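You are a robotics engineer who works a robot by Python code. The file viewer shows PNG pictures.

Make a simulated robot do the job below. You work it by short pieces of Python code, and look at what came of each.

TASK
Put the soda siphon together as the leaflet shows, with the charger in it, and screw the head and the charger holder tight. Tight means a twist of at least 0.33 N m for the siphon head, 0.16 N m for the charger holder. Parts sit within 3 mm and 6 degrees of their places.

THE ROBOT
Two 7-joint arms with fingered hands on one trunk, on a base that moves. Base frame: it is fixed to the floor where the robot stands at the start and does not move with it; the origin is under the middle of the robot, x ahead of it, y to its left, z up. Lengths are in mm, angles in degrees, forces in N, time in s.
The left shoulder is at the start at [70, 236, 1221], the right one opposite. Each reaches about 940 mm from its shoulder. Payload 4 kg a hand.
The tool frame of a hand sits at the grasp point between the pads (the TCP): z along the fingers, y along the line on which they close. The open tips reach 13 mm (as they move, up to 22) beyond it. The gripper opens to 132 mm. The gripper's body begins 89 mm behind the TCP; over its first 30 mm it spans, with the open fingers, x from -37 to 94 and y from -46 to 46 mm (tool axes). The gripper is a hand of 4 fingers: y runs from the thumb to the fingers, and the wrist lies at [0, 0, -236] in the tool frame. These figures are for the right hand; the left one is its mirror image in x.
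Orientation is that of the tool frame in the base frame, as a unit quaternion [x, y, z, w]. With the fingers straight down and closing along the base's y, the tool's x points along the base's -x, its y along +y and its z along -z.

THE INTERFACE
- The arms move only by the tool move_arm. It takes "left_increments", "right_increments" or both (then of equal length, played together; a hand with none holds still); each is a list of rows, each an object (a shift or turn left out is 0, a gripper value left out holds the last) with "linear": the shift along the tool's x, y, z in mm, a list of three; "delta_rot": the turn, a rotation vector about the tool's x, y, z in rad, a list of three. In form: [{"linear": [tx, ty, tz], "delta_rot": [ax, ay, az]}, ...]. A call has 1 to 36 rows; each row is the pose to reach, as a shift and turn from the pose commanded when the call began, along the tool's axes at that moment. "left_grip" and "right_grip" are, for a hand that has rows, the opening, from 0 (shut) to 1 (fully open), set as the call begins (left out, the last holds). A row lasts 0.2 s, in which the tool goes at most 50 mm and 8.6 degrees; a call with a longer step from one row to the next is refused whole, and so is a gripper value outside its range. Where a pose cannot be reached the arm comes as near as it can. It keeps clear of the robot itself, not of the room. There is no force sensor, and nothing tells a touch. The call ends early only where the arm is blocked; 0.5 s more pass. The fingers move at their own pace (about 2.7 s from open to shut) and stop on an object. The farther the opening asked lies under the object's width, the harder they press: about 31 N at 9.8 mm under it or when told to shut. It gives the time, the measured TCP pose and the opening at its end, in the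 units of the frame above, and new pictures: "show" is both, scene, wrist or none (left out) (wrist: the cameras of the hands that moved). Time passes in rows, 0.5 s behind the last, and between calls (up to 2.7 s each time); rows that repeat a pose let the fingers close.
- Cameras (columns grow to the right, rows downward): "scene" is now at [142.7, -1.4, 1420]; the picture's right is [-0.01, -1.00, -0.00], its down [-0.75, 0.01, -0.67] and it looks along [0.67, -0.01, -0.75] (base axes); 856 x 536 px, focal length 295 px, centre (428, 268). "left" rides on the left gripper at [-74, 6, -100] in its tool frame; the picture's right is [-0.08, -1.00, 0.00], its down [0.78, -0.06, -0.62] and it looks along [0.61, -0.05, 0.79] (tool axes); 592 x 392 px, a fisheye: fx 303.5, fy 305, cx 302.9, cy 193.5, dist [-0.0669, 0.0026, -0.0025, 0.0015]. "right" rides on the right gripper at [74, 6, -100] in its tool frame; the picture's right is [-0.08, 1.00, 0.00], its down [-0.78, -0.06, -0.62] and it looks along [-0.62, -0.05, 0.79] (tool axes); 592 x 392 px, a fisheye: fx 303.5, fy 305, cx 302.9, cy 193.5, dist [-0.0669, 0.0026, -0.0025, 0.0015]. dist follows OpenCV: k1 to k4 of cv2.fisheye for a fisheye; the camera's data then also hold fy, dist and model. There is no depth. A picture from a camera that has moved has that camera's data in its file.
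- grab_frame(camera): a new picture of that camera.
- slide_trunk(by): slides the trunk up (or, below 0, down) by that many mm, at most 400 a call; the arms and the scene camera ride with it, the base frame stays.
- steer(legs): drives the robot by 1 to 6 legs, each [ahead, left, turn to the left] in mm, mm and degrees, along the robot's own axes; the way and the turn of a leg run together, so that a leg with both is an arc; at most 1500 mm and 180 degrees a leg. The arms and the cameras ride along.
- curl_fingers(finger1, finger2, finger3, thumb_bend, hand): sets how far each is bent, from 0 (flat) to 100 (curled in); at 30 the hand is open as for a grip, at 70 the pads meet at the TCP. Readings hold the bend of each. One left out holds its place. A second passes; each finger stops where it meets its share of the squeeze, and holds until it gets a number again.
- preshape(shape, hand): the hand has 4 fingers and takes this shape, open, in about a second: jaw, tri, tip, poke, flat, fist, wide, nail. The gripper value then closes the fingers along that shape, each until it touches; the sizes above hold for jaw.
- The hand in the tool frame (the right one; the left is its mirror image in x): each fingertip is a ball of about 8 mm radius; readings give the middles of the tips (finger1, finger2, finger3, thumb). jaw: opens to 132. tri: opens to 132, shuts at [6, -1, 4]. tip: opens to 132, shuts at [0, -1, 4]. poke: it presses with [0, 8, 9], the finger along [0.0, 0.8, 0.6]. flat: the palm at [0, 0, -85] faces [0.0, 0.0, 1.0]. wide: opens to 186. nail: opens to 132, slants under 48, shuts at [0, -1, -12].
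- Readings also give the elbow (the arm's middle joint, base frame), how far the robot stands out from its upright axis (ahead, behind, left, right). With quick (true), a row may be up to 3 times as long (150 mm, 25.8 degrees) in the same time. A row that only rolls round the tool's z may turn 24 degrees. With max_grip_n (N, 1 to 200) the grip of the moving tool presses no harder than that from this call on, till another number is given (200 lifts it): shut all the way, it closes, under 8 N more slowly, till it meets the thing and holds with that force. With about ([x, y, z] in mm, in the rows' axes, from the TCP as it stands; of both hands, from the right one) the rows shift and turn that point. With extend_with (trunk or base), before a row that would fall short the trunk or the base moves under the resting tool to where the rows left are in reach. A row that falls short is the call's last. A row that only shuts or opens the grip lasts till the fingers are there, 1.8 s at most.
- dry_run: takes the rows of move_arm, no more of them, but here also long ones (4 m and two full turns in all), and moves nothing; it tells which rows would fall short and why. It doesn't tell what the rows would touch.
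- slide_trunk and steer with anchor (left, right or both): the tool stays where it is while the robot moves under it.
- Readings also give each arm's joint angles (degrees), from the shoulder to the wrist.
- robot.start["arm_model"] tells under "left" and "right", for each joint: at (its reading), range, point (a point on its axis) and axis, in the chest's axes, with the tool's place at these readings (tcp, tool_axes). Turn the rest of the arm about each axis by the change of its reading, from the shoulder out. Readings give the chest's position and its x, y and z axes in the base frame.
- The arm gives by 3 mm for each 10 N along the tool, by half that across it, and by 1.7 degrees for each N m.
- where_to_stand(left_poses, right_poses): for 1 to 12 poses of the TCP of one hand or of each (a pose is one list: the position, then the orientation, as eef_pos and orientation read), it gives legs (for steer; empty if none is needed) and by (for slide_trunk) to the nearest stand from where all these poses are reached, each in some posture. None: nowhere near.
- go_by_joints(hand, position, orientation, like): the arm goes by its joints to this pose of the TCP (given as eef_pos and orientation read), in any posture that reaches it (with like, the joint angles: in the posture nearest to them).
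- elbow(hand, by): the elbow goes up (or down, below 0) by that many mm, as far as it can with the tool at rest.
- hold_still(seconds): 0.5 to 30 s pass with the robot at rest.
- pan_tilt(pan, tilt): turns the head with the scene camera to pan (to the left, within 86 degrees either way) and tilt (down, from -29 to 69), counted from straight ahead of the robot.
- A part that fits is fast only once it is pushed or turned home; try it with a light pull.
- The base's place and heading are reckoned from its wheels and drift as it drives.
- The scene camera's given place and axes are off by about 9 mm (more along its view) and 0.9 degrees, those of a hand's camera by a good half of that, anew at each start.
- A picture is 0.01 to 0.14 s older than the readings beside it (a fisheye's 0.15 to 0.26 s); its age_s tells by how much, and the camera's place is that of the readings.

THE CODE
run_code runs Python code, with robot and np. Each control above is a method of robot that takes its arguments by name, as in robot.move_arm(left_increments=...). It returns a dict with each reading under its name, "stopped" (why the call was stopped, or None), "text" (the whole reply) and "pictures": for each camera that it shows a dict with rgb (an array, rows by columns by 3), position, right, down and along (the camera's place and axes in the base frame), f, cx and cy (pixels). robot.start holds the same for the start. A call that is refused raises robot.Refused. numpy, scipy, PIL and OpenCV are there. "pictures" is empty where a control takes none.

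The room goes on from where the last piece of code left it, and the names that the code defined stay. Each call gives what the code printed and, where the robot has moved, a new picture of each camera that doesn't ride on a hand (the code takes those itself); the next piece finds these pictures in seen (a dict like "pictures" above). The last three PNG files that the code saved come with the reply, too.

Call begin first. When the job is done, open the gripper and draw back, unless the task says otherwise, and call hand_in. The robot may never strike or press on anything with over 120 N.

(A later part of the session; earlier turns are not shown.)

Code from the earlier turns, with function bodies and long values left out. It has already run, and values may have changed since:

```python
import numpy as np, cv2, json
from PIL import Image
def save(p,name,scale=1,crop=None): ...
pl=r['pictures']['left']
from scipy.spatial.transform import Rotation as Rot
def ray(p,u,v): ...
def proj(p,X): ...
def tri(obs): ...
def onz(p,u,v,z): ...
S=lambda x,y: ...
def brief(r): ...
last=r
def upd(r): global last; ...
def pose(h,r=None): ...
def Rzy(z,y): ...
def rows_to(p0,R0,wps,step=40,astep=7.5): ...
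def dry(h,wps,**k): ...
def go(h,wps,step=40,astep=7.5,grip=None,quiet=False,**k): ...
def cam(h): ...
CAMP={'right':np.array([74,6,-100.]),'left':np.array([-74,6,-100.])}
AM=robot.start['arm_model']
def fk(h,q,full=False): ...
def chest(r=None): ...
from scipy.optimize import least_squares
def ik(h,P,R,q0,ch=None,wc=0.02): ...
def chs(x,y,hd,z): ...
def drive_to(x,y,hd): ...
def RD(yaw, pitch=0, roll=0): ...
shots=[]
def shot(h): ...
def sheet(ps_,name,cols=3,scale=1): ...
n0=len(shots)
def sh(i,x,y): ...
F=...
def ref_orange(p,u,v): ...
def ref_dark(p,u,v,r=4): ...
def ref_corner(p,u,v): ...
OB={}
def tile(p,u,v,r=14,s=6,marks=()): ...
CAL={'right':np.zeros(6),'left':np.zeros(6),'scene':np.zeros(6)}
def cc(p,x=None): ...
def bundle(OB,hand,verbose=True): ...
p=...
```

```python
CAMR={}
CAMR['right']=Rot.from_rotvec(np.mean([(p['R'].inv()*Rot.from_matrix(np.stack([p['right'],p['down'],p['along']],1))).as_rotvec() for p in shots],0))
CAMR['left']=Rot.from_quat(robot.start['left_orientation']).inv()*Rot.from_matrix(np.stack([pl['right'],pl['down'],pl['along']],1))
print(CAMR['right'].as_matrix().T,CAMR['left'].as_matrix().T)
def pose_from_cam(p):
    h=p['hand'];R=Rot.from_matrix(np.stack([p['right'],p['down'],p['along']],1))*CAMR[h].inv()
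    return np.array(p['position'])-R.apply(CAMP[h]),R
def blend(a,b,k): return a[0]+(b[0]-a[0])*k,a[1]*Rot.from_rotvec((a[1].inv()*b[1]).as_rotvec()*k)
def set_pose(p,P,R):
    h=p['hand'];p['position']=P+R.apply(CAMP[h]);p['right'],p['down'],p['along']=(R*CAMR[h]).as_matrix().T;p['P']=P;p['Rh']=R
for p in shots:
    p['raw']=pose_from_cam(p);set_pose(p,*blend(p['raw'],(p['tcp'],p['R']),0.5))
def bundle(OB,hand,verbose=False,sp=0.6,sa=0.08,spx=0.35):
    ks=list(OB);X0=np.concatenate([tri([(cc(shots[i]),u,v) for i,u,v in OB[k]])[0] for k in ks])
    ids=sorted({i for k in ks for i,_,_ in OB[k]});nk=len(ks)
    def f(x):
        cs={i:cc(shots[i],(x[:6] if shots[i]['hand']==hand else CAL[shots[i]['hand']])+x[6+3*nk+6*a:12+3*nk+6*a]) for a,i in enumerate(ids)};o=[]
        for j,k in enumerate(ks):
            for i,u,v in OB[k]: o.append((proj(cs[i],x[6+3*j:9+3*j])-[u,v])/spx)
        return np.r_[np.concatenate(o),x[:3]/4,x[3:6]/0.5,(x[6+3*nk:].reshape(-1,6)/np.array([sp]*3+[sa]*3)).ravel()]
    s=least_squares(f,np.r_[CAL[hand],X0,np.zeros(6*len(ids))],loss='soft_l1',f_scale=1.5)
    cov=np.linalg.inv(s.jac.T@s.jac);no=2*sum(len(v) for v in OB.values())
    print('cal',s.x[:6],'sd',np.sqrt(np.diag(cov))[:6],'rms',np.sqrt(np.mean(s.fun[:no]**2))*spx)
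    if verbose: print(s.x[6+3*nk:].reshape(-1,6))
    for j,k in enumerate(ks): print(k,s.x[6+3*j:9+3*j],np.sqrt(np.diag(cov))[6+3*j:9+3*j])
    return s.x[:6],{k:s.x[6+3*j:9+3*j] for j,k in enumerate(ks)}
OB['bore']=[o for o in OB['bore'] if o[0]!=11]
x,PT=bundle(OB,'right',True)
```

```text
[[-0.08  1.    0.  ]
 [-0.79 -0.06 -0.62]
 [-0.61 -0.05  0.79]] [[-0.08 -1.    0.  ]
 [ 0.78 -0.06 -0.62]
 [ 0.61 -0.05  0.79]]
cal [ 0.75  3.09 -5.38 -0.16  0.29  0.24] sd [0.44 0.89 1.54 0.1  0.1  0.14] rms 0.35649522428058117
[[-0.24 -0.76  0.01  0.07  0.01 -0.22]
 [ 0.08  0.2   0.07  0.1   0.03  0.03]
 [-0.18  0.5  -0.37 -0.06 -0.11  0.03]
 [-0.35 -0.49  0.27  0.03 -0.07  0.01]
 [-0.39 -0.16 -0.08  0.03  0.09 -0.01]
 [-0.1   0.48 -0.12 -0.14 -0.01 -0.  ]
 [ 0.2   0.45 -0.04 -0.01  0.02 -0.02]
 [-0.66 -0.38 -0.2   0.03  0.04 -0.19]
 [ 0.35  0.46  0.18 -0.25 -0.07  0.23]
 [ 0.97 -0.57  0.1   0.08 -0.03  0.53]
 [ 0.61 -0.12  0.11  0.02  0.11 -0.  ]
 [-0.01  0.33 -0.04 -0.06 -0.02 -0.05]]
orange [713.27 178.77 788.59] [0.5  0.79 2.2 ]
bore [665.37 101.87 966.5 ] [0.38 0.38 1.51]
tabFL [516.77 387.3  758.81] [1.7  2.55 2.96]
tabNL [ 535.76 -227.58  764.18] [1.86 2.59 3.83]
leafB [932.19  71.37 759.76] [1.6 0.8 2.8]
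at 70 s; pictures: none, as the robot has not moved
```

```python
CAL['right']=x
def T3(*L): return tri([(cc(shots[i]),)+sh(i,a,b)[1:] for i,a,b in L])
print('neck',T3((1,1126,28),(6,573,181),(7,985,292),(8,1438,329),(10,898,607),(11,1596,520)))
print('blue',T3((2,1439,147),(3,406,473),(4,963,421),(7,800,90),(8,1424,49)))
print('charger top',T3((0,259,184),(1,789,98),(3,321,569),(4,951,552),(6,253,71),(8,1572,58),(9,465,501)))
print('holder top',T3((0,222,146),(1,799,36),(3,260,569),(4,896,579),(7,984,26),(8,1595,125),(9,442,557)))
print('port',T3((3,137,505),(4,770,581),(5,1386,424),(7,1060,127),(8,1575,241),(9,337,635),(10,975,414)))
CMD={}
def sync(h):
    p=dict(cam(h));p['hand']=h;CMD[h]=blend(pose(h),pose_from_cam(p),0.5)
def fuse(h,meas,k):
    CMD[h]=blend(CMD[h],meas,k)
def go(h,wps,step=40,astep=7.5,grip=None,quiet=False,contact=False,pad=0,**k):
    p0,R0=CMD[h];rows=rows_to(p0,R0,wps,step,astep);rows+=[rows[-1]]*pad
    assert len(rows)<=36,len(rows)
    a={h+'_increments':rows};a.update(k)
    if grip is not None:a[h+'_grip']=grip
    r=upd(robot.move_arm(**a));p,R=pose(h)
    Rt=[w[1] for w in wps if w[1] is not None];Rt=Rt[-1] if Rt else R0;Pt=np.array(wps[-1][0],float)
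    e=p-Pt;ea=np.degrees((R*Rt.inv()).as_rotvec())
    short='short' in r['text'] or r['stopped']
    CMD[h]=(Pt,Rt)
    if short: print('!!',[l for l in r['text'].split('\n') if 'short' in l or 'stop' in l or 'block' in l],r['stopped']);sync(h)
    elif not contact:
        if np.linalg.norm(e)>5 or np.linalg.norm(ea)>1.5: print('!! large error')
        else: fuse(h,(p,R),0.15)
    if not quiet: print(h,p,'err',e,'ang',ea,'w',r[h+'_width'],'J',r[h+'_joint angles'])
    return r
def shot(h,contact=False):
    r=robot.grab_frame(camera=h);p=dict(r['pictures'][h]);p['hand']=h
    if h!='scene':
        p['tcp'],p['R']=pose(h);p['tips']=last[h+'_fingertips'];p['raw']=pose_from_cam(p);p['cmd']=CMD[h]
        m=blend(p['raw'],(p['tcp'],p['R']),0.5)
        if contact: set_pose(p,*m)
        else:
            fuse(h,p['raw'],0.13);set_pose(p,*blend(CMD[h],m,0.3))
    shots.append(p);p['id']=len(shots)-1;return p
def dry(h,wps,**k):
    p0,R0=CMD[h];rows=rows_to(p0,R0,wps,step=k.get('step',100),astep=k.get('astep',20))
    r=robot.dry_run(**{h+'_increments':rows});print(len(rows),r['text']);return r
upd(robot.preshape(shape='jaw',hand='right'))
sync('right');sync('left')
dry('right',[((770,-10,1050),RD(110,30)),((770,10,900),RD(110,50))]);
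```

```text
neck (array([ 660.99, -149.25,  952.76]), [0.6, 1.1, 1.5, 4.0, 1.2, 0.8])
blue (array([622.98, 175.94, 830.75]), [1.6, 1.8, 0.6, 1.0, 1.2])
charger top (array([797.63, 182.27, 825.58]), [1.6, 0.2, 0.7, 3.9, 1.1, 2.9, 1.1])
holder top (array([835.62, 107.14, 840.87]), [1.2, 0.8, 0.9, 2.1, 2.8, 1.5, 2.0])
port (array([869.77, -96.09, 800.95]), [3.2, 1.5, 1.7, 1.1, 2.4, 4.4, 4.6])
6 right hand would fall short: row 6 (row 6: joint 3, 5 at its end (1 is at the shoulder); short by 14.0 mm and 2.0 degrees; another posture of the arm reaches the last pose; with extend_with the robot looks for a place from which the rows are in reach)
right fingertips at the last pose, as now bent (base frame): [[703.0, -26.0, 879.0], [698.0, -12.0, 896.0], [693.0, 2.0, 914.0], [841.0, 38.0, 898.0]]
at 71 s; pictures: scene
```

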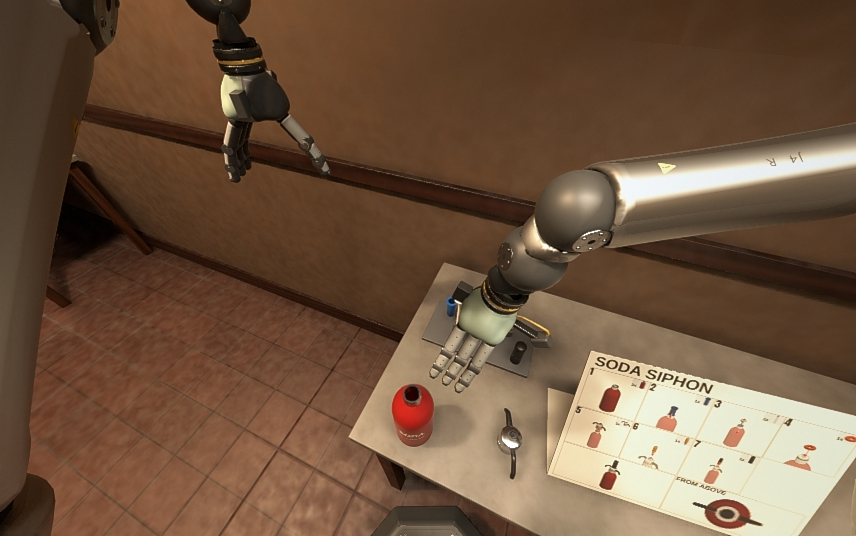

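```python
n0=len(shots)
for P,R in [((765,-10,1040),RD(120,35)),((765,20,900),RD(115,30)),((790,50,890),RD(85,25))]:
    go('right',[(P,R)],pad=1);shot('right')
def big(p,name,s=3,rot=True,crop=None):
    im=p['rgb'] if crop is None else p['rgb'][crop[1]:crop[3],crop[0]:crop[2]]
    im=cv2.resize(im,None,fx=s,fy=s,interpolation=cv2.INTER_CUBIC)
    Image.fromarray(im[::-1,::-1] if rot else im).save(name)
for j,p in enumerate(shots[n0:]): big(p,f'v{j}.png',2.5,False)
```

```text
!! ['right hand out of reach, approached as far as the arm can: row 7 (row 7: joint 4, 5 at its end (1 is at the shoulder); short by 3.0 mm and 3.0 degrees)'] None
right [ 752.   -22.6 1041.4] err [-13.  -12.6   1.4] ang [-3.11 -5.11 16.13] w 132.2 J [100.7, 37.1, -94.9, 144.3, -84.0, -23.5, 85.5]
right [766.5  21.4 902.2] err [1.5 1.4 2.2] ang [ 0.3  -0.08 -0.19] w 132.2 J [91.7, 31.0, -117.8, 128.2, -70.6, -45.3, 95.8]
right [790.8  49.5 891.2] err [ 0.8 -0.5  1.2] ang [ 0.18 -0.05 -0.07] w 132.2 J [97.8, 22.4, -123.8, 118.6, -74.2, -28.9, 126.8]
at 77 s; pictures: scene, v0.png, v1.png, v2.png
```

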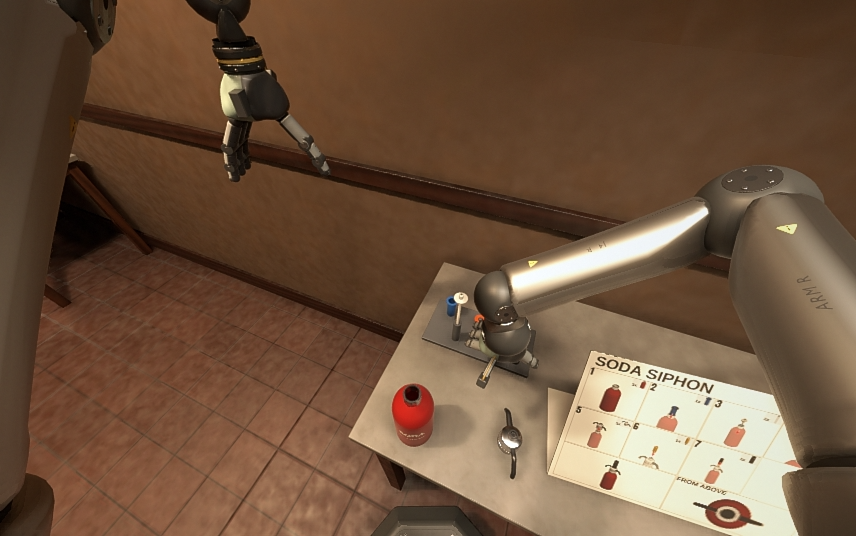

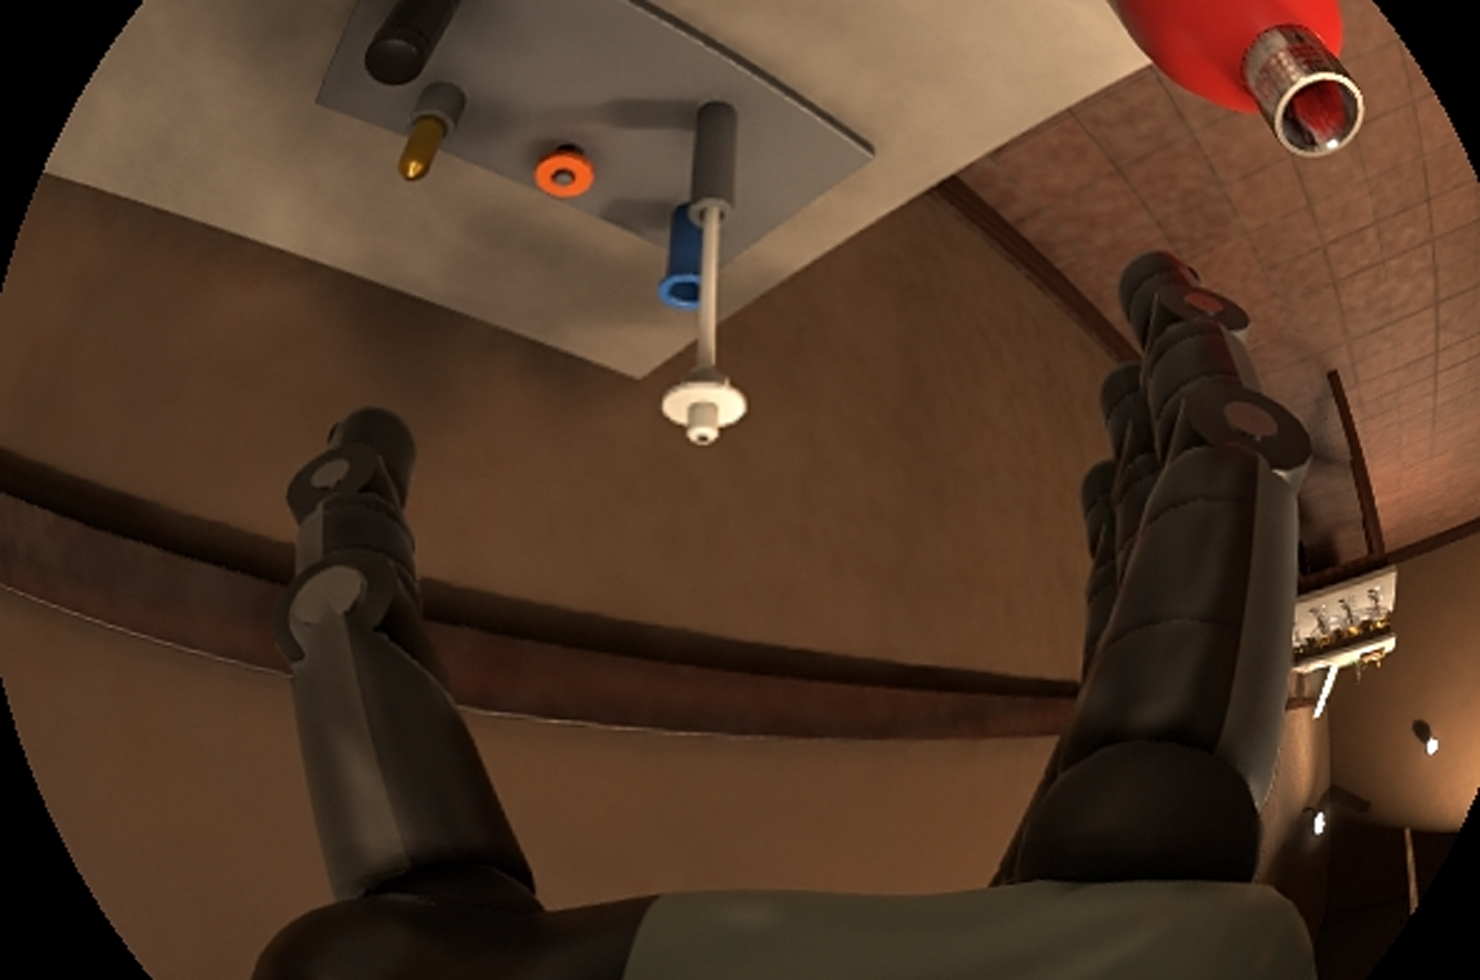

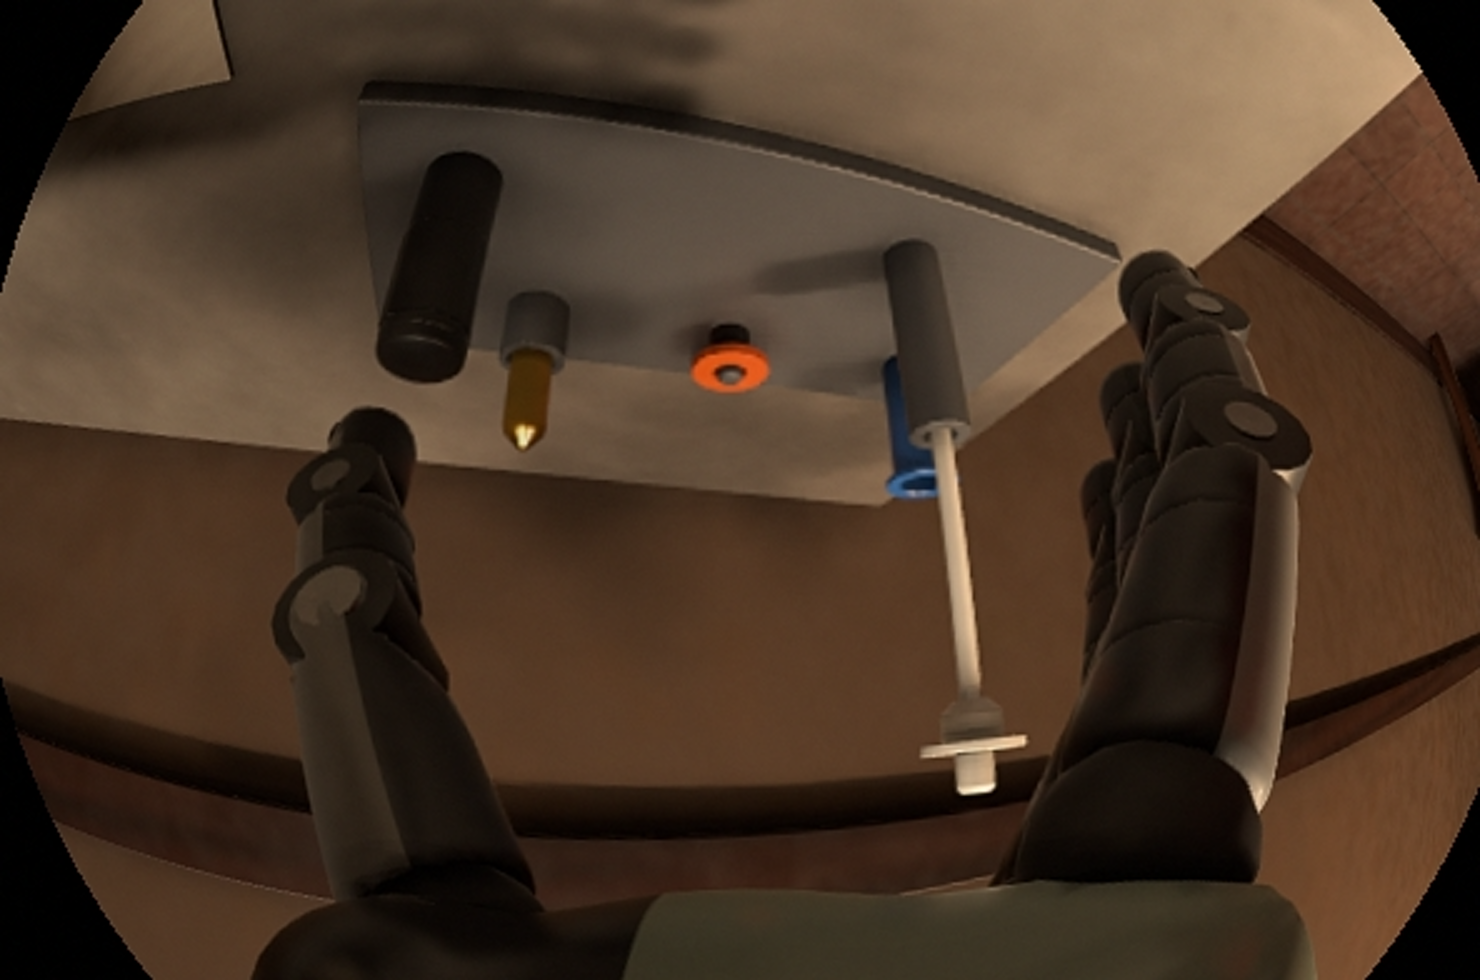

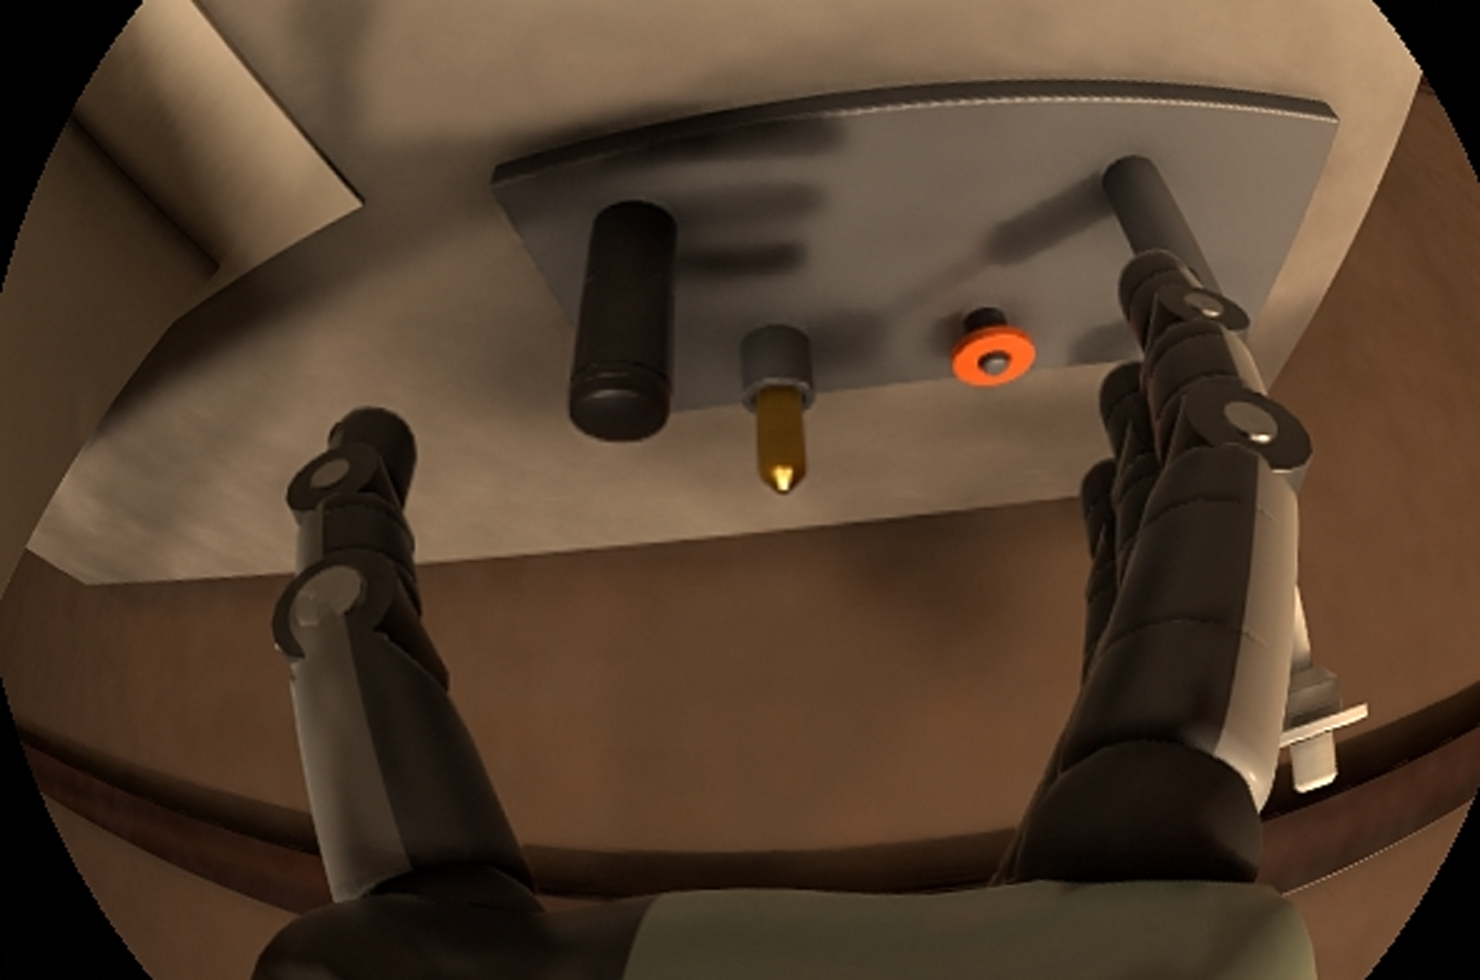

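```python
def add(k,i,u,v,f,s=1):
    u,v=(u+.5)/s-.5,(v+.5)/s-.5
    if f: u,v=f(shots[i],u,v)
    OB.setdefault(k,[]).append((i,u,v))
add('orange',12,564,173,ref_orange,2.5);add('orange',13,730,368,ref_orange,2.5);add('orange',14,993,356,ref_orange,2.5)
add('bore',12,702,438,None,2.5);add('bore',13,977,793,None,2.5);add('bore',14,1318,788,None,2.5)
add('tabFL',12,640,379,ref_corner,2.5);add('tabFL',13,882,506,ref_corner,2.5)
add('leafB',13,231,79,ref_corner,2.5);add('leafB',14,363,206,ref_corner,2.5)
x,PT=bundle(OB,'right',True);CAL['right']=x
def side(p,C,w=40,h=(-60,60),s=5,grid=10,prof=None,gain=1.0):
    # resample picture on the vertical plane through C that faces the camera; x right, z up
    q=cc(p);C=np.array(C,float);d=C-q['position'];d[2]=0;d/=np.linalg.norm(d);e=np.array([d[1],-d[0],0])
    xs=np.arange(-w*s,w*s+1)/s;zs=np.arange(h[1]*s,h[0]*s-1,-1)/s;XX,ZZ=np.meshgrid(xs,zs)
    uv=proj(q,(C+XX.reshape(-1,1)*e+ZZ.reshape(-1,1)*[0,0,1])).reshape(*XX.shape,2).astype(np.float32)
    im=cv2.remap(p['rgb'],uv[...,0],uv[...,1],cv2.INTER_CUBIC)
    if gain!=1: im=(255*(im/255.)**(1/gain)).astype(np.uint8)
    im=np.ascontiguousarray(im)
    for z in range(int(np.ceil((C[2]+h[0])/grid))*grid,int(C[2]+h[1])+1,grid):
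        y=int(round((h[1]-(z-C[2]))*s));cv2.line(im,(0,y),(10,y),(0,255,255),1);cv2.putText(im,str(z),(12,y+4),0,0.4,(0,255,255),1)
        for xg in range(-(w//grid)*grid,w+1,grid): cv2.circle(im,(int((xg+w)*s),y),1,(0,255,0) if xg else (255,0,255),-1)
    return im
def top(p,C,w=30,s=6,grid=10,circ=(),gain=1.0):
    # resample on the horizontal plane through C; x right, y up
    q=cc(p);C=np.array(C,float);xs=np.arange(-w*s,w*s+1)/s;XX,YY=np.meshgrid(xs,xs[::-1])
    uv=proj(q,C+XX.reshape(-1,1)*[1,0,0]+YY.reshape(-1,1)*[0,1,0]).reshape(*XX.shape,2).astype(np.float32)
    im=cv2.remap(p['rgb'],uv[...,0],uv[...,1],cv2.INTER_CUBIC)
    if gain!=1: im=(255*(im/255.)**(1/gain)).astype(np.uint8)
    im=np.ascontiguousarray(im)
    if grid:
      for a in range(-(w//grid)*grid,w+1,grid):
        for b in range(-(w//grid)*grid,w+1,grid): cv2.circle(im,(int((a+w)*s),int((b+w)*s)),1,(0,255,0) if (a or b) else (255,0,255),-1)
    for r in circ:
        for t in np.radians(np.arange(0,360,10)): cv2.circle(im,(int(round((w+r*np.cos(t))*s)),int(round((w+r*np.sin(t))*s))),1,(0,255,255),-1)
    return im
def hcat(ims,name):
    H=max(i.shape[0] for i in ims);Image.fromarray(np.hstack([np.pad(i,((0,H-i.shape[0]),(0,4),(0,0))) for i in ims])).save(name)
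hcat([side(shots[13],(665.4,101.9,870),30,(-115,110),4,gain=1.3),side(shots[13],(713.3,178.8,800),30,(-45,40),6,gain=1.3),side(shots[14],(797.6,182.3,800),30,(-45,60),6,gain=1.5),side(shots[14],(835.6,107.1,800),30,(-50,60),6,gain=1.8),side(shots[13],(623,176,800),30,(-45,60),6,gain=1.3)],'a.png')
```

```text
cal [ 0.33  4.3  -4.29  0.01  0.38  0.06] sd [0.39 0.73 0.95 0.07 0.09 0.1 ] rms 0.3678626718109741
[[ 0.02 -0.62  0.14  0.07  0.07 -0.14]
 [ 0.48  0.3   0.03  0.09  0.06  0.04]
 [ 0.22  0.93 -0.42 -0.06 -0.08  0.05]
 [-0.19 -0.74  0.24  0.07 -0.03  0.  ]
 [-0.5  -0.41 -0.21  0.07  0.11 -0.02]
 [ 0.16  0.48 -0.08 -0.18  0.02  0.01]
 [ 0.06  0.51 -0.02 -0.06  0.05 -0.02]
 [-0.62 -0.16  0.04  0.01  0.02 -0.13]
 [ 0.24  0.51  0.15 -0.25 -0.1   0.2 ]
 [ 1.29 -0.7  -0.03  0.08 -0.05  0.5 ]
 [ 0.66 -0.27  0.12  0.04  0.12  0.  ]
 [ 0.2   0.06  0.01 -0.03  0.01 -0.01]
 [-0.9   0.1  -0.24  0.01 -0.06 -0.01]
 [-1.03  0.11 -0.15 -0.04 -0.09 -0.05]
 [-0.13 -0.02  0.31 -0.   -0.02 -0.04]]
orange [712.47 178.44 788.78] [0.39 0.53 1.19]
bore [665.32 101.39 967.87] [0.32 0.32 1.01]
tabFL [515.15 386.85 757.6 ] [1.19 1.64 1.78]
tabNL [ 536.5  -228.26  763.4 ] [1.6  2.33 3.11]
leafB [930.23  72.04 760.78] [0.96 0.63 1.34]
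at 77 s; pictures: a.png
```

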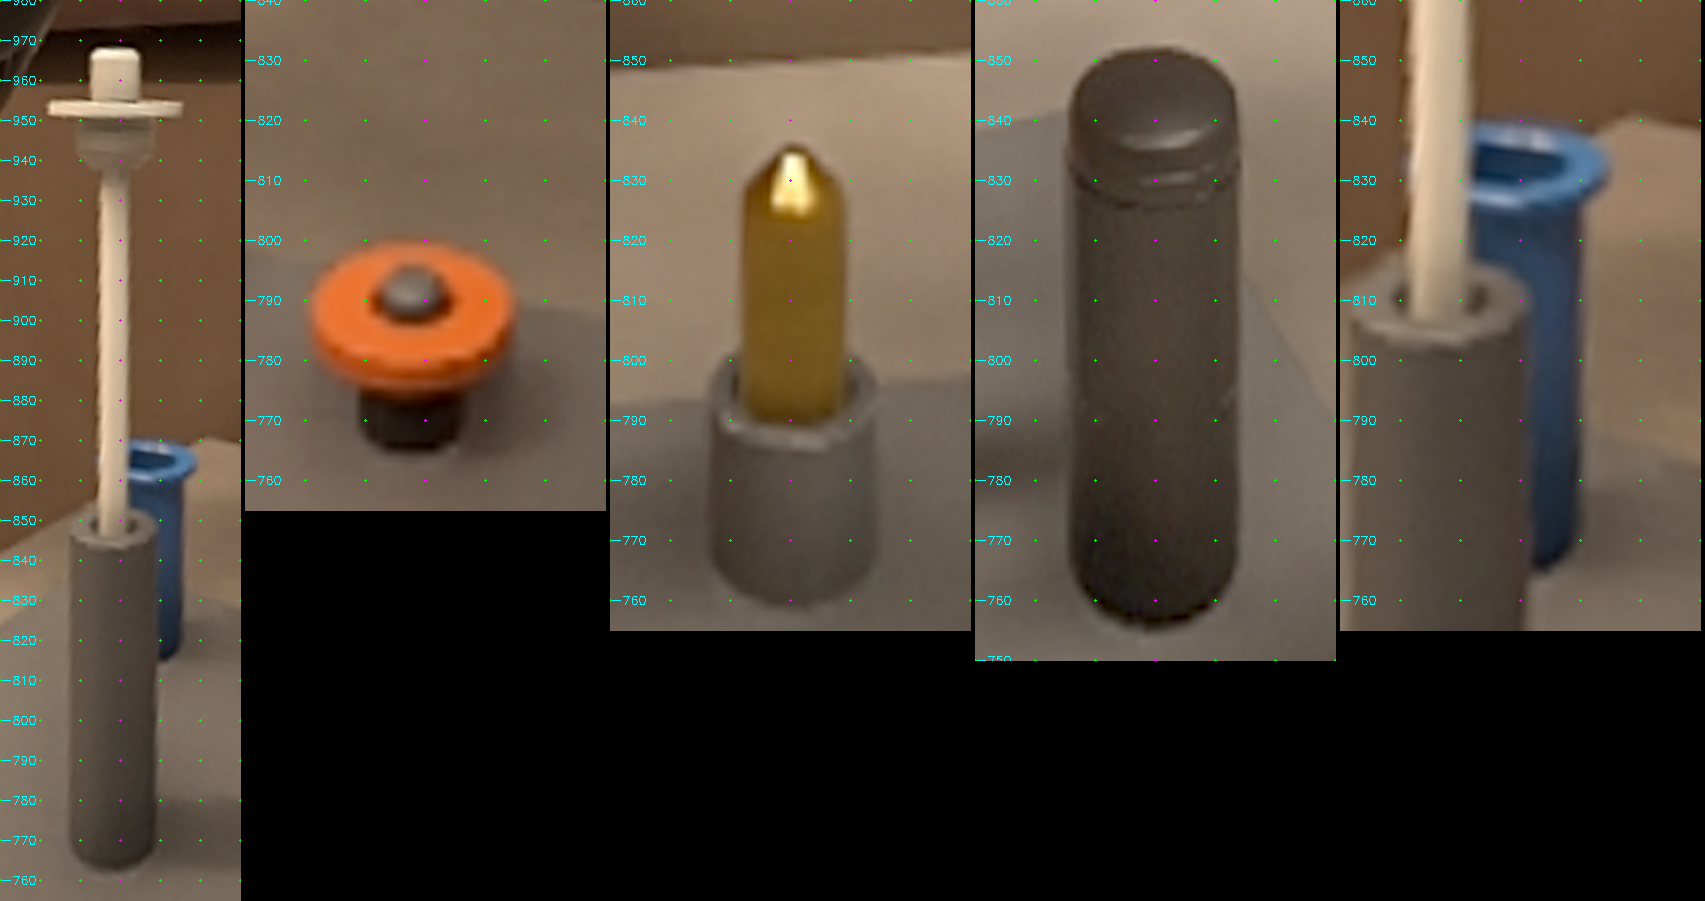

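```python
def RL(az,pitch=0):
    # left hand, fingers towards azimuth az, pitched up by pitch, camera on top
    a=np.radians(az);b=np.radians(pitch)
    return Rzy([np.cos(a)*np.cos(b),np.sin(a)*np.cos(b),np.sin(b)],[-np.sin(a),np.cos(a),0])
print(RL(0).apply([-1,0,0]))
rng=np.random.default_rng(0)
def sols(h,P,R,n=10,ch=None):
    rg=np.array(AM[h]['range']);out=[]
    for _ in range(n):
        q,e,el=ik(h,P,R,rng.uniform(rg[:,0],rg[:,1]),ch,wc=0.1)
        if e<1.5 and not any(np.abs(q-o[0]).max()<15 for o in out): out.append((q,el))
    for q,el in out: print('   ',q.round(0),'margin',np.minimum(q-rg[:,0],rg[:,1]-q).min().round(0),'elbow',el.round(0))
    return out
B=np.array([661,-149,0.])
for az in(0,20,40):
    print('hold',az);sols('left',B+[0,0,850],RL(az))
    print('view',az);R=RL(az,12);sols('left',B+[0,0,1010]-230*np.array([np.cos(np.radians(az)),np.sin(np.radians(az)),0])-R.apply(CAMP['left']),R)
```

```text
[0. 0. 1.]
hold 0
    [ 47.  35. -91.  70. -46.  67.  95.] margin 38.0 elbow [ 347. -374. 1093.]
view 0
    [  44.   42.  -96.   65.   68.   97. -160.] margin 12.0 elbow [ 328. -414. 1097.]
    [  59.   46. -100.   73.  -38.   91.  104.] margin 24.0 elbow [ 297. -395. 1158.]
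hold 20
    [ 19.  43. -59.  86. -41.  48. 101.] margin 43.0 elbow [ 355. -498. 1051.]
view 20
    [ 15.  58. -48.  92. -43.  69. 105.] margin 41.0 elbow [ 313. -554. 1107.]
hold 40
    [ -6.  42. -39.  98. -28.  35. 103.] margin 46.0 elbow [ 401. -595. 1029.]
    [  3.  48. -56.  99. -11.  37. 111.] margin 45.0 elbow [ 365. -575. 1052.]
view 40
    [-27.  49. -10. 109. -37.  53. 105.] margin 35.0 elbow [ 396. -680. 1080.]
    [  3.  70. -66. 110.  19.  55. 129.] margin 34.0 elbow [ 302. -616. 1156.]
    [167. 114. 137. 110.   3.  56. 122.] margin 3.0 elbow [ 324. -644. 1140.]
    [-19.  63. -34. 110.  -5.  56. 119.] margin 34.0 elbow [ 337. -655. 1129.]
at 77 s; pictures: none, as the robot has not moved
```

```python
go('right',[((770,20,930),RD(100,20)),((760,20,1040),RD(130,0))])
R=RL(20,0);P=np.array([380,-260,1060.])
s=sols('left',P,R,6)
q,_,el=ik('left',P,R,[15,58,-48,92,-43,69,105],wc=0.1);print(q,el)
r=upd(robot.go_by_joints(hand='left',position=P.tolist(),orientation=R.as_quat().tolist(),like=q.tolist()));brief(r);sync('left')
```

```text
right [ 758.9   18.5 1039.7] err [-1.1 -1.5 -0.3] ang [0.05 0.1  0.2 ] w 132.2 J [117.5, 30.0, -115.1, 115.7, -70.1, 16.5, 68.3]
    [  82.   78. -137.   86.   71.   85. -163.] margin 9.0 elbow [ 255. -560. 1266.]
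    [ 57.  84. -84.  91. -48.  86. 105.] margin 29.0 elbow [ 262. -589. 1266.]
[ 56.8   83.54 -84.33  90.78 -47.95  85.96 104.7 ] [ 261.73 -589.44 1266.11]
t 88.3 stopped None
left [379.7, -259.1, 1059.0] [-0.122, 0.696, 0.121, 0.698] 131.8 jaw J [53.3, 83.6, -79.8, 91.3, -50.7, 85.6, 103.1] E [260.0, -590.7, 1263.4]
right [758.1, 18.2, 1040.1] [0.907, -0.422, -0.001, 0.0] 132.2 jaw J [117.5, 30.0, -115.1, 115.4, -70.2, 16.6, 68.2] E [1035.4, 20.7, 1433.9]
base [837.7, -463.3, 115.4] chest [838.3, -460.6, 1300.0]
at 88 s; pictures: scene
```

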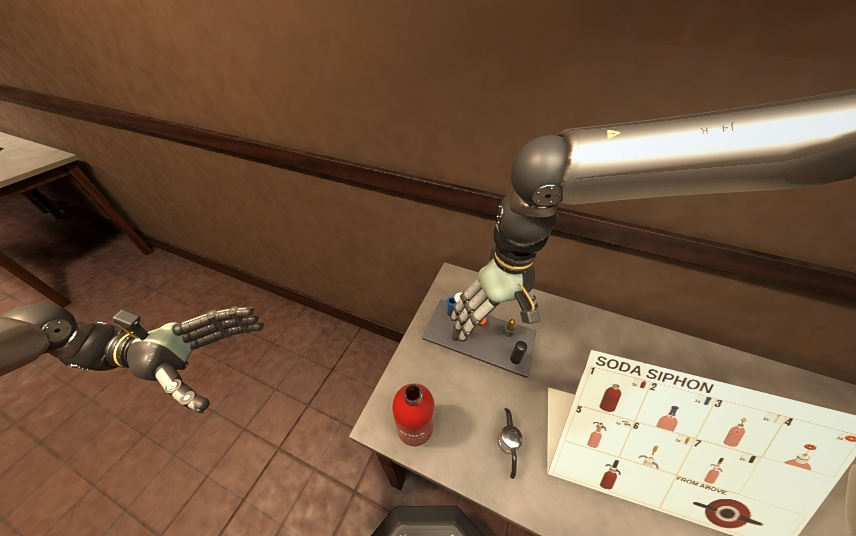

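```python
n0=len(shots)
def RLr(az,pitch,roll): return RL(az,pitch)*Rot.from_euler('z',roll,degrees=True)
for P,R in [((420,-230,1020),RL(35,0)),((480,-120,1010),RL(40,-5)),((490,-120,1000),RLr(30,-10,30)),((490,-180,980),RLr(40,0,-30)),((500,-200,960),RL(45,12)),((520,-195,960),RL(20,15))]:
    go('left',[(P,R)],pad=1);shot('left')
sheet(shots[n0:],'a.png',3);print(n0)
```

```text
left [ 418.1 -230.9 1019.9] err [-1.9 -0.9 -0.1] ang [-0.02  0.33  0.15] w 131.8 J [-2.5, 88.2, -44.6, 104.9, 14.6, 66.0, 146.2]
left [ 479.3 -120.9 1011. ] err [-0.7 -0.9  1. ] ang [-0.17  0.03  0.16] w 131.8 J [11.6, 73.9, -42.5, 109.7, -10.8, 43.2, 138.4]
left [ 489.  -119.6 1001.5] err [-1.   0.4  1.5] ang [0.21 0.09 0.04] w 131.8 J [27.5, 70.6, -51.5, 104.6, -28.1, 47.2, 100.6]
left [ 489.7 -180.6  980.9] err [-0.3 -0.6  0.9] ang [-0.12 -0.18  0.1 ] w 131.8 J [-5.7, 75.1, -37.3, 109.5, -1.8, 50.6, 163.5]
left [ 501.7 -201.6  961.8] err [ 1.7 -1.6  1.8] ang [-0.27  0.12 -0.05] w 131.8 J [-11.3, 67.5, -41.1, 104.0, 12.2, 58.6, 133.5]
left [ 519.9 -194.9  960.7] err [-0.1  0.1  0.7] ang [ 0.03 -0.25  0.03] w 131.8 J [23.4, 62.2, -65.1, 89.9, -18.0, 78.2, 120.6]
15
at 99 s; pictures: scene, a.png
```

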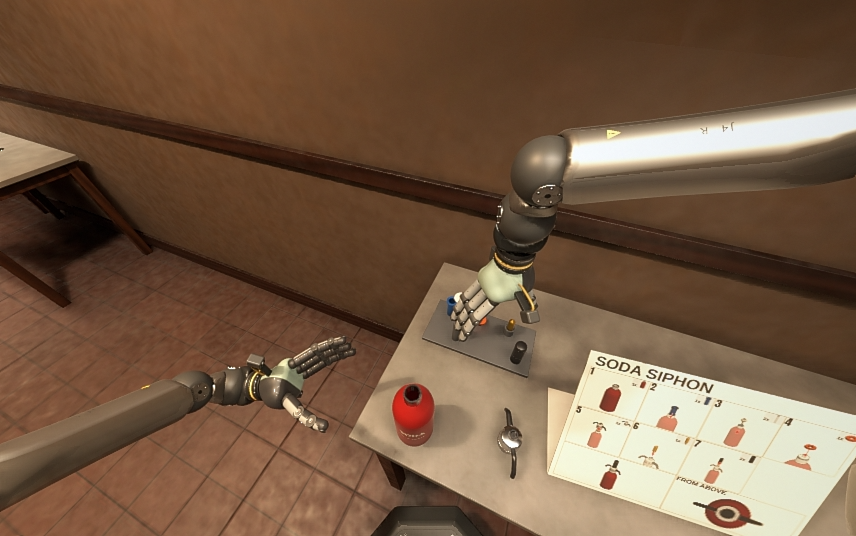

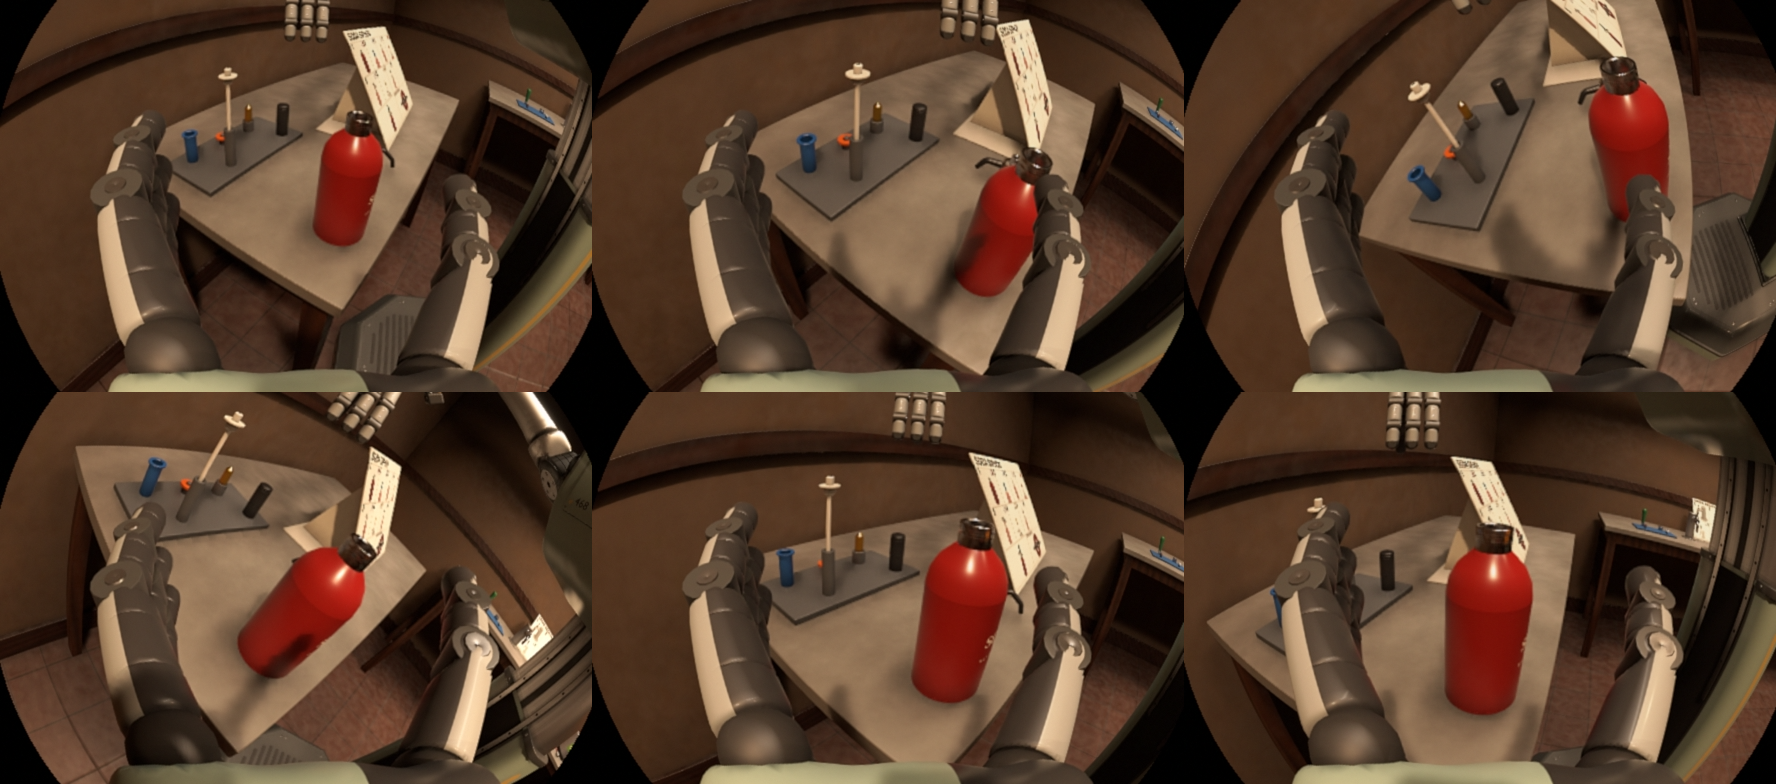

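```python
def sl(j,x,y): return (15+j,x-592*(j%3),y-392*(j//3))
FL={'leafB':[sl(0,317,128),sl(1,954,133),sl(2,1545,84),sl(3,283,527),sl(5,1427,581)],
 'tabFL':[sl(3,75,446),sl(5,1207,622)],
 'tabNL':[sl(0,340,309),sl(3,238,746)],
 'leafT':[sl(0,344,30),sl(1,997,23),sl(3,371,447),sl(4,968,453),sl(5,1451,457)],
 'tabNR':[sl(0,459,100),sl(1,1094,104),sl(3,426,573),sl(4,1093,549),sl(5,1575,534)]}
tl=[]
for k,L in FL.items():
    for i,u,v in L:
        add(k,i,u,v,ref_corner);o=OB[k][-1];tl.append(tile(shots[i],o[1],o[2],marks=[o[1:]]))
for i in range(15,21):
    u,v=proj(cc(shots[i]),PT['bore']);print(i,u,v);tl.append(tile(shots[i],round(u),round(v),marks=[(round(u),round(v))]))
sheet(tl,'a.png',10)
```

```text
15 223.34193069058452 66.30974956108496
16 263.2953482401842 61.393714206503546
17 224.7206559630208 81.8608511822828
18 234.94568331666824 17.887359170626723
19 234.1636932571606 82.91124858606405
20 127.42319207207825 104.28578077730207
at 99 s; pictures: a.png
```

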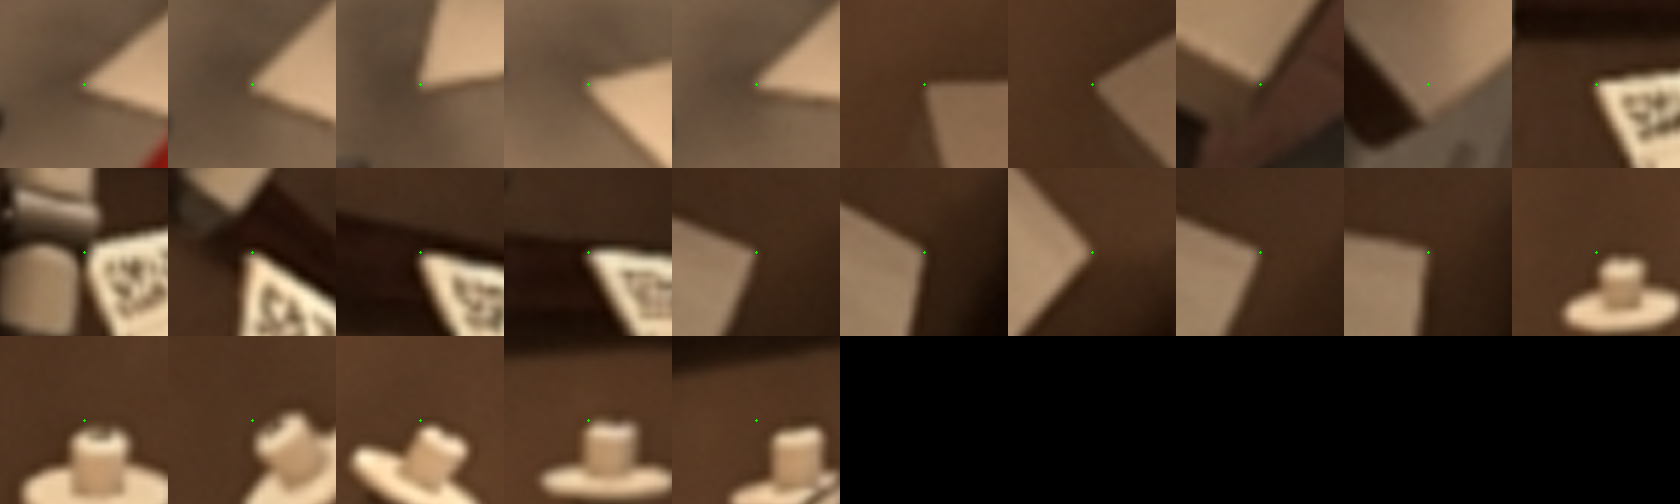

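```python
OB['bore']+=[(15,227.3,67.7),(16,265.7,63.3),(17,229.2,83.3),(18,239.3,20.3),(19,237.8,84),(20,134,105.8)]
o=OB['tabNL'][-1];OB['tabNL'][-1]=(o[0],)+ref_corner(shots[o[0]],o[1],o[2]+6)
for it in range(2):
    x,PT=bundle(OB,'left',it==1);CAL['left']=x
    x,PT=bundle(OB,'right');CAL['right']=x
hcat([side(shots[20],(661,-149,870),55,(-130,110),4,gain=1.3),side(shots[19],(661,-149,870),55,(-130,110),4,gain=1.3),side(shots[19],(623,176,800),30,(-45,60),6,gain=1.3),top(shots[12],(661,-149,953),30,6,circ=[18]),],'a.png')
```

```text
cal [-1.73  0.96 -8.54  0.01 -0.23 -0.17] sd [0.83 1.21 1.09 0.13 0.09 0.09] rms 0.3074292551646173
orange [712.54 178.61 788.53] [0.31 0.43 0.65]
bore [665.34 101.49 967.63] [0.26 0.27 0.33]
tabFL [514.75 387.66 756.88] [0.67 1.   0.93]
tabNL [ 532.78 -233.59  756.29] [0.67 0.85 1.05]
leafB [930.13  72.04 761.19] [0.62 0.45 0.88]
leafT [ 925.85   27.95 1024.25] [4.63 2.28 0.72]
tabNR [1737.4  -199.86  754.57] [25.47  1.88  5.81]
cal [ 0.37  4.36 -4.19  0.05  0.36  0.01] sd [0.35 0.4  0.57 0.06 0.06 0.07] rms 0.30262646155645134
orange [712.59 178.7  788.38] [0.33 0.44 0.68]
bore [665.38 101.5  967.57] [0.26 0.26 0.41]
tabFL [514.74 387.71 756.67] [0.62 1.   0.86]
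tabNL [ 532.92 -233.6   755.97] [0.5  0.47 0.86]
leafB [930.29  72.16 761.07] [0.71 0.49 0.79]
leafT [ 925.99   28.02 1024.19] [4.6  2.25 0.65]
tabNR [1737.87 -199.85  754.41] [25.23  1.23  5.71]
cal [-1.7   1.02 -8.5   0.02 -0.23 -0.18] sd [0.84 1.2  1.08 0.12 0.09 0.09] rms 0.30291769591528084
[[-0.02 -0.61  0.17  0.05  0.08 -0.14]
 [ 0.42  0.27  0.04  0.09  0.06  0.04]
 [ 0.23  0.85 -0.32 -0.03 -0.09  0.02]
 [-0.18 -0.7   0.14  0.04 -0.01  0.01]
 [-0.39 -0.43 -0.32  0.04  0.13 -0.02]
 [ 0.1   0.44 -0.07 -0.21  0.02  0.01]
 [ 0.1   0.43 -0.   -0.07  0.05 -0.02]
 [-0.55 -0.21  0.18  0.05  0.02 -0.09]
 [ 0.3   0.64  0.25 -0.2  -0.12  0.37]
 [ 1.01 -0.56 -0.53  0.12 -0.12  0.7 ]
 [ 0.7  -0.14  0.12  0.02  0.14 -0.  ]
 [ 0.27 -0.04  0.02 -0.02  0.02  0.  ]
 [-0.95  0.01 -0.22  0.01 -0.06 -0.01]
 [-1.2   0.1  -0.02 -0.03 -0.07 -0.07]
 [-0.15  0.01  0.48 -0.01 -0.02 -0.06]
 [-0.19 -0.13  0.15 -0.06 -0.07  0.05]
 [ 0.59 -0.02  0.05 -0.02  0.08  0.01]
 [ 0.01  0.07 -0.13 -0.02  0.02  0.02]
 [-0.06  0.11  0.1   0.02 -0.07 -0.01]
 [-0.04  0.17  0.03 -0.03  0.04 -0.  ]
 [-0.26 -0.18 -0.34  0.25 -0.01 -0.08]]
orange [712.59 178.7  788.36] [0.31 0.43 0.64]
bore [665.38 101.5  967.55] [0.25 0.27 0.33]
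tabFL [514.71 387.74 756.62] [0.66 1.01 0.93]
tabNL [ 532.95 -233.63  755.97] [0.67 0.85 1.05]
leafB [930.28  72.16 761.07] [0.61 0.44 0.87]
leafT [ 925.95   28.03 1024.18] [4.63 2.28 0.71]
tabNR [1737.83 -199.74  754.51] [25.47  1.88  5.8 ]
cal [ 0.36  4.32 -4.16  0.05  0.37  0.01] sd [0.35 0.4  0.57 0.06 0.06 0.07] rms 0.30268382034080626
orange [712.59 178.7  788.33] [0.33 0.44 0.68]
bore [665.38 101.5  967.52] [0.26 0.26 0.41]
tabFL [514.7  387.72 756.59] [0.62 1.   0.86]
tabNL [ 532.96 -233.64  755.93] [0.5  0.47 0.86]
leafB [930.28  72.17 761.04] [0.71 0.49 0.79]
leafT [ 925.98   28.05 1024.15] [4.6  2.25 0.65]
tabNR [1737.96 -199.72  754.43] [25.22  1.24  5.7 ]
at 99 s; pictures: a.png
```

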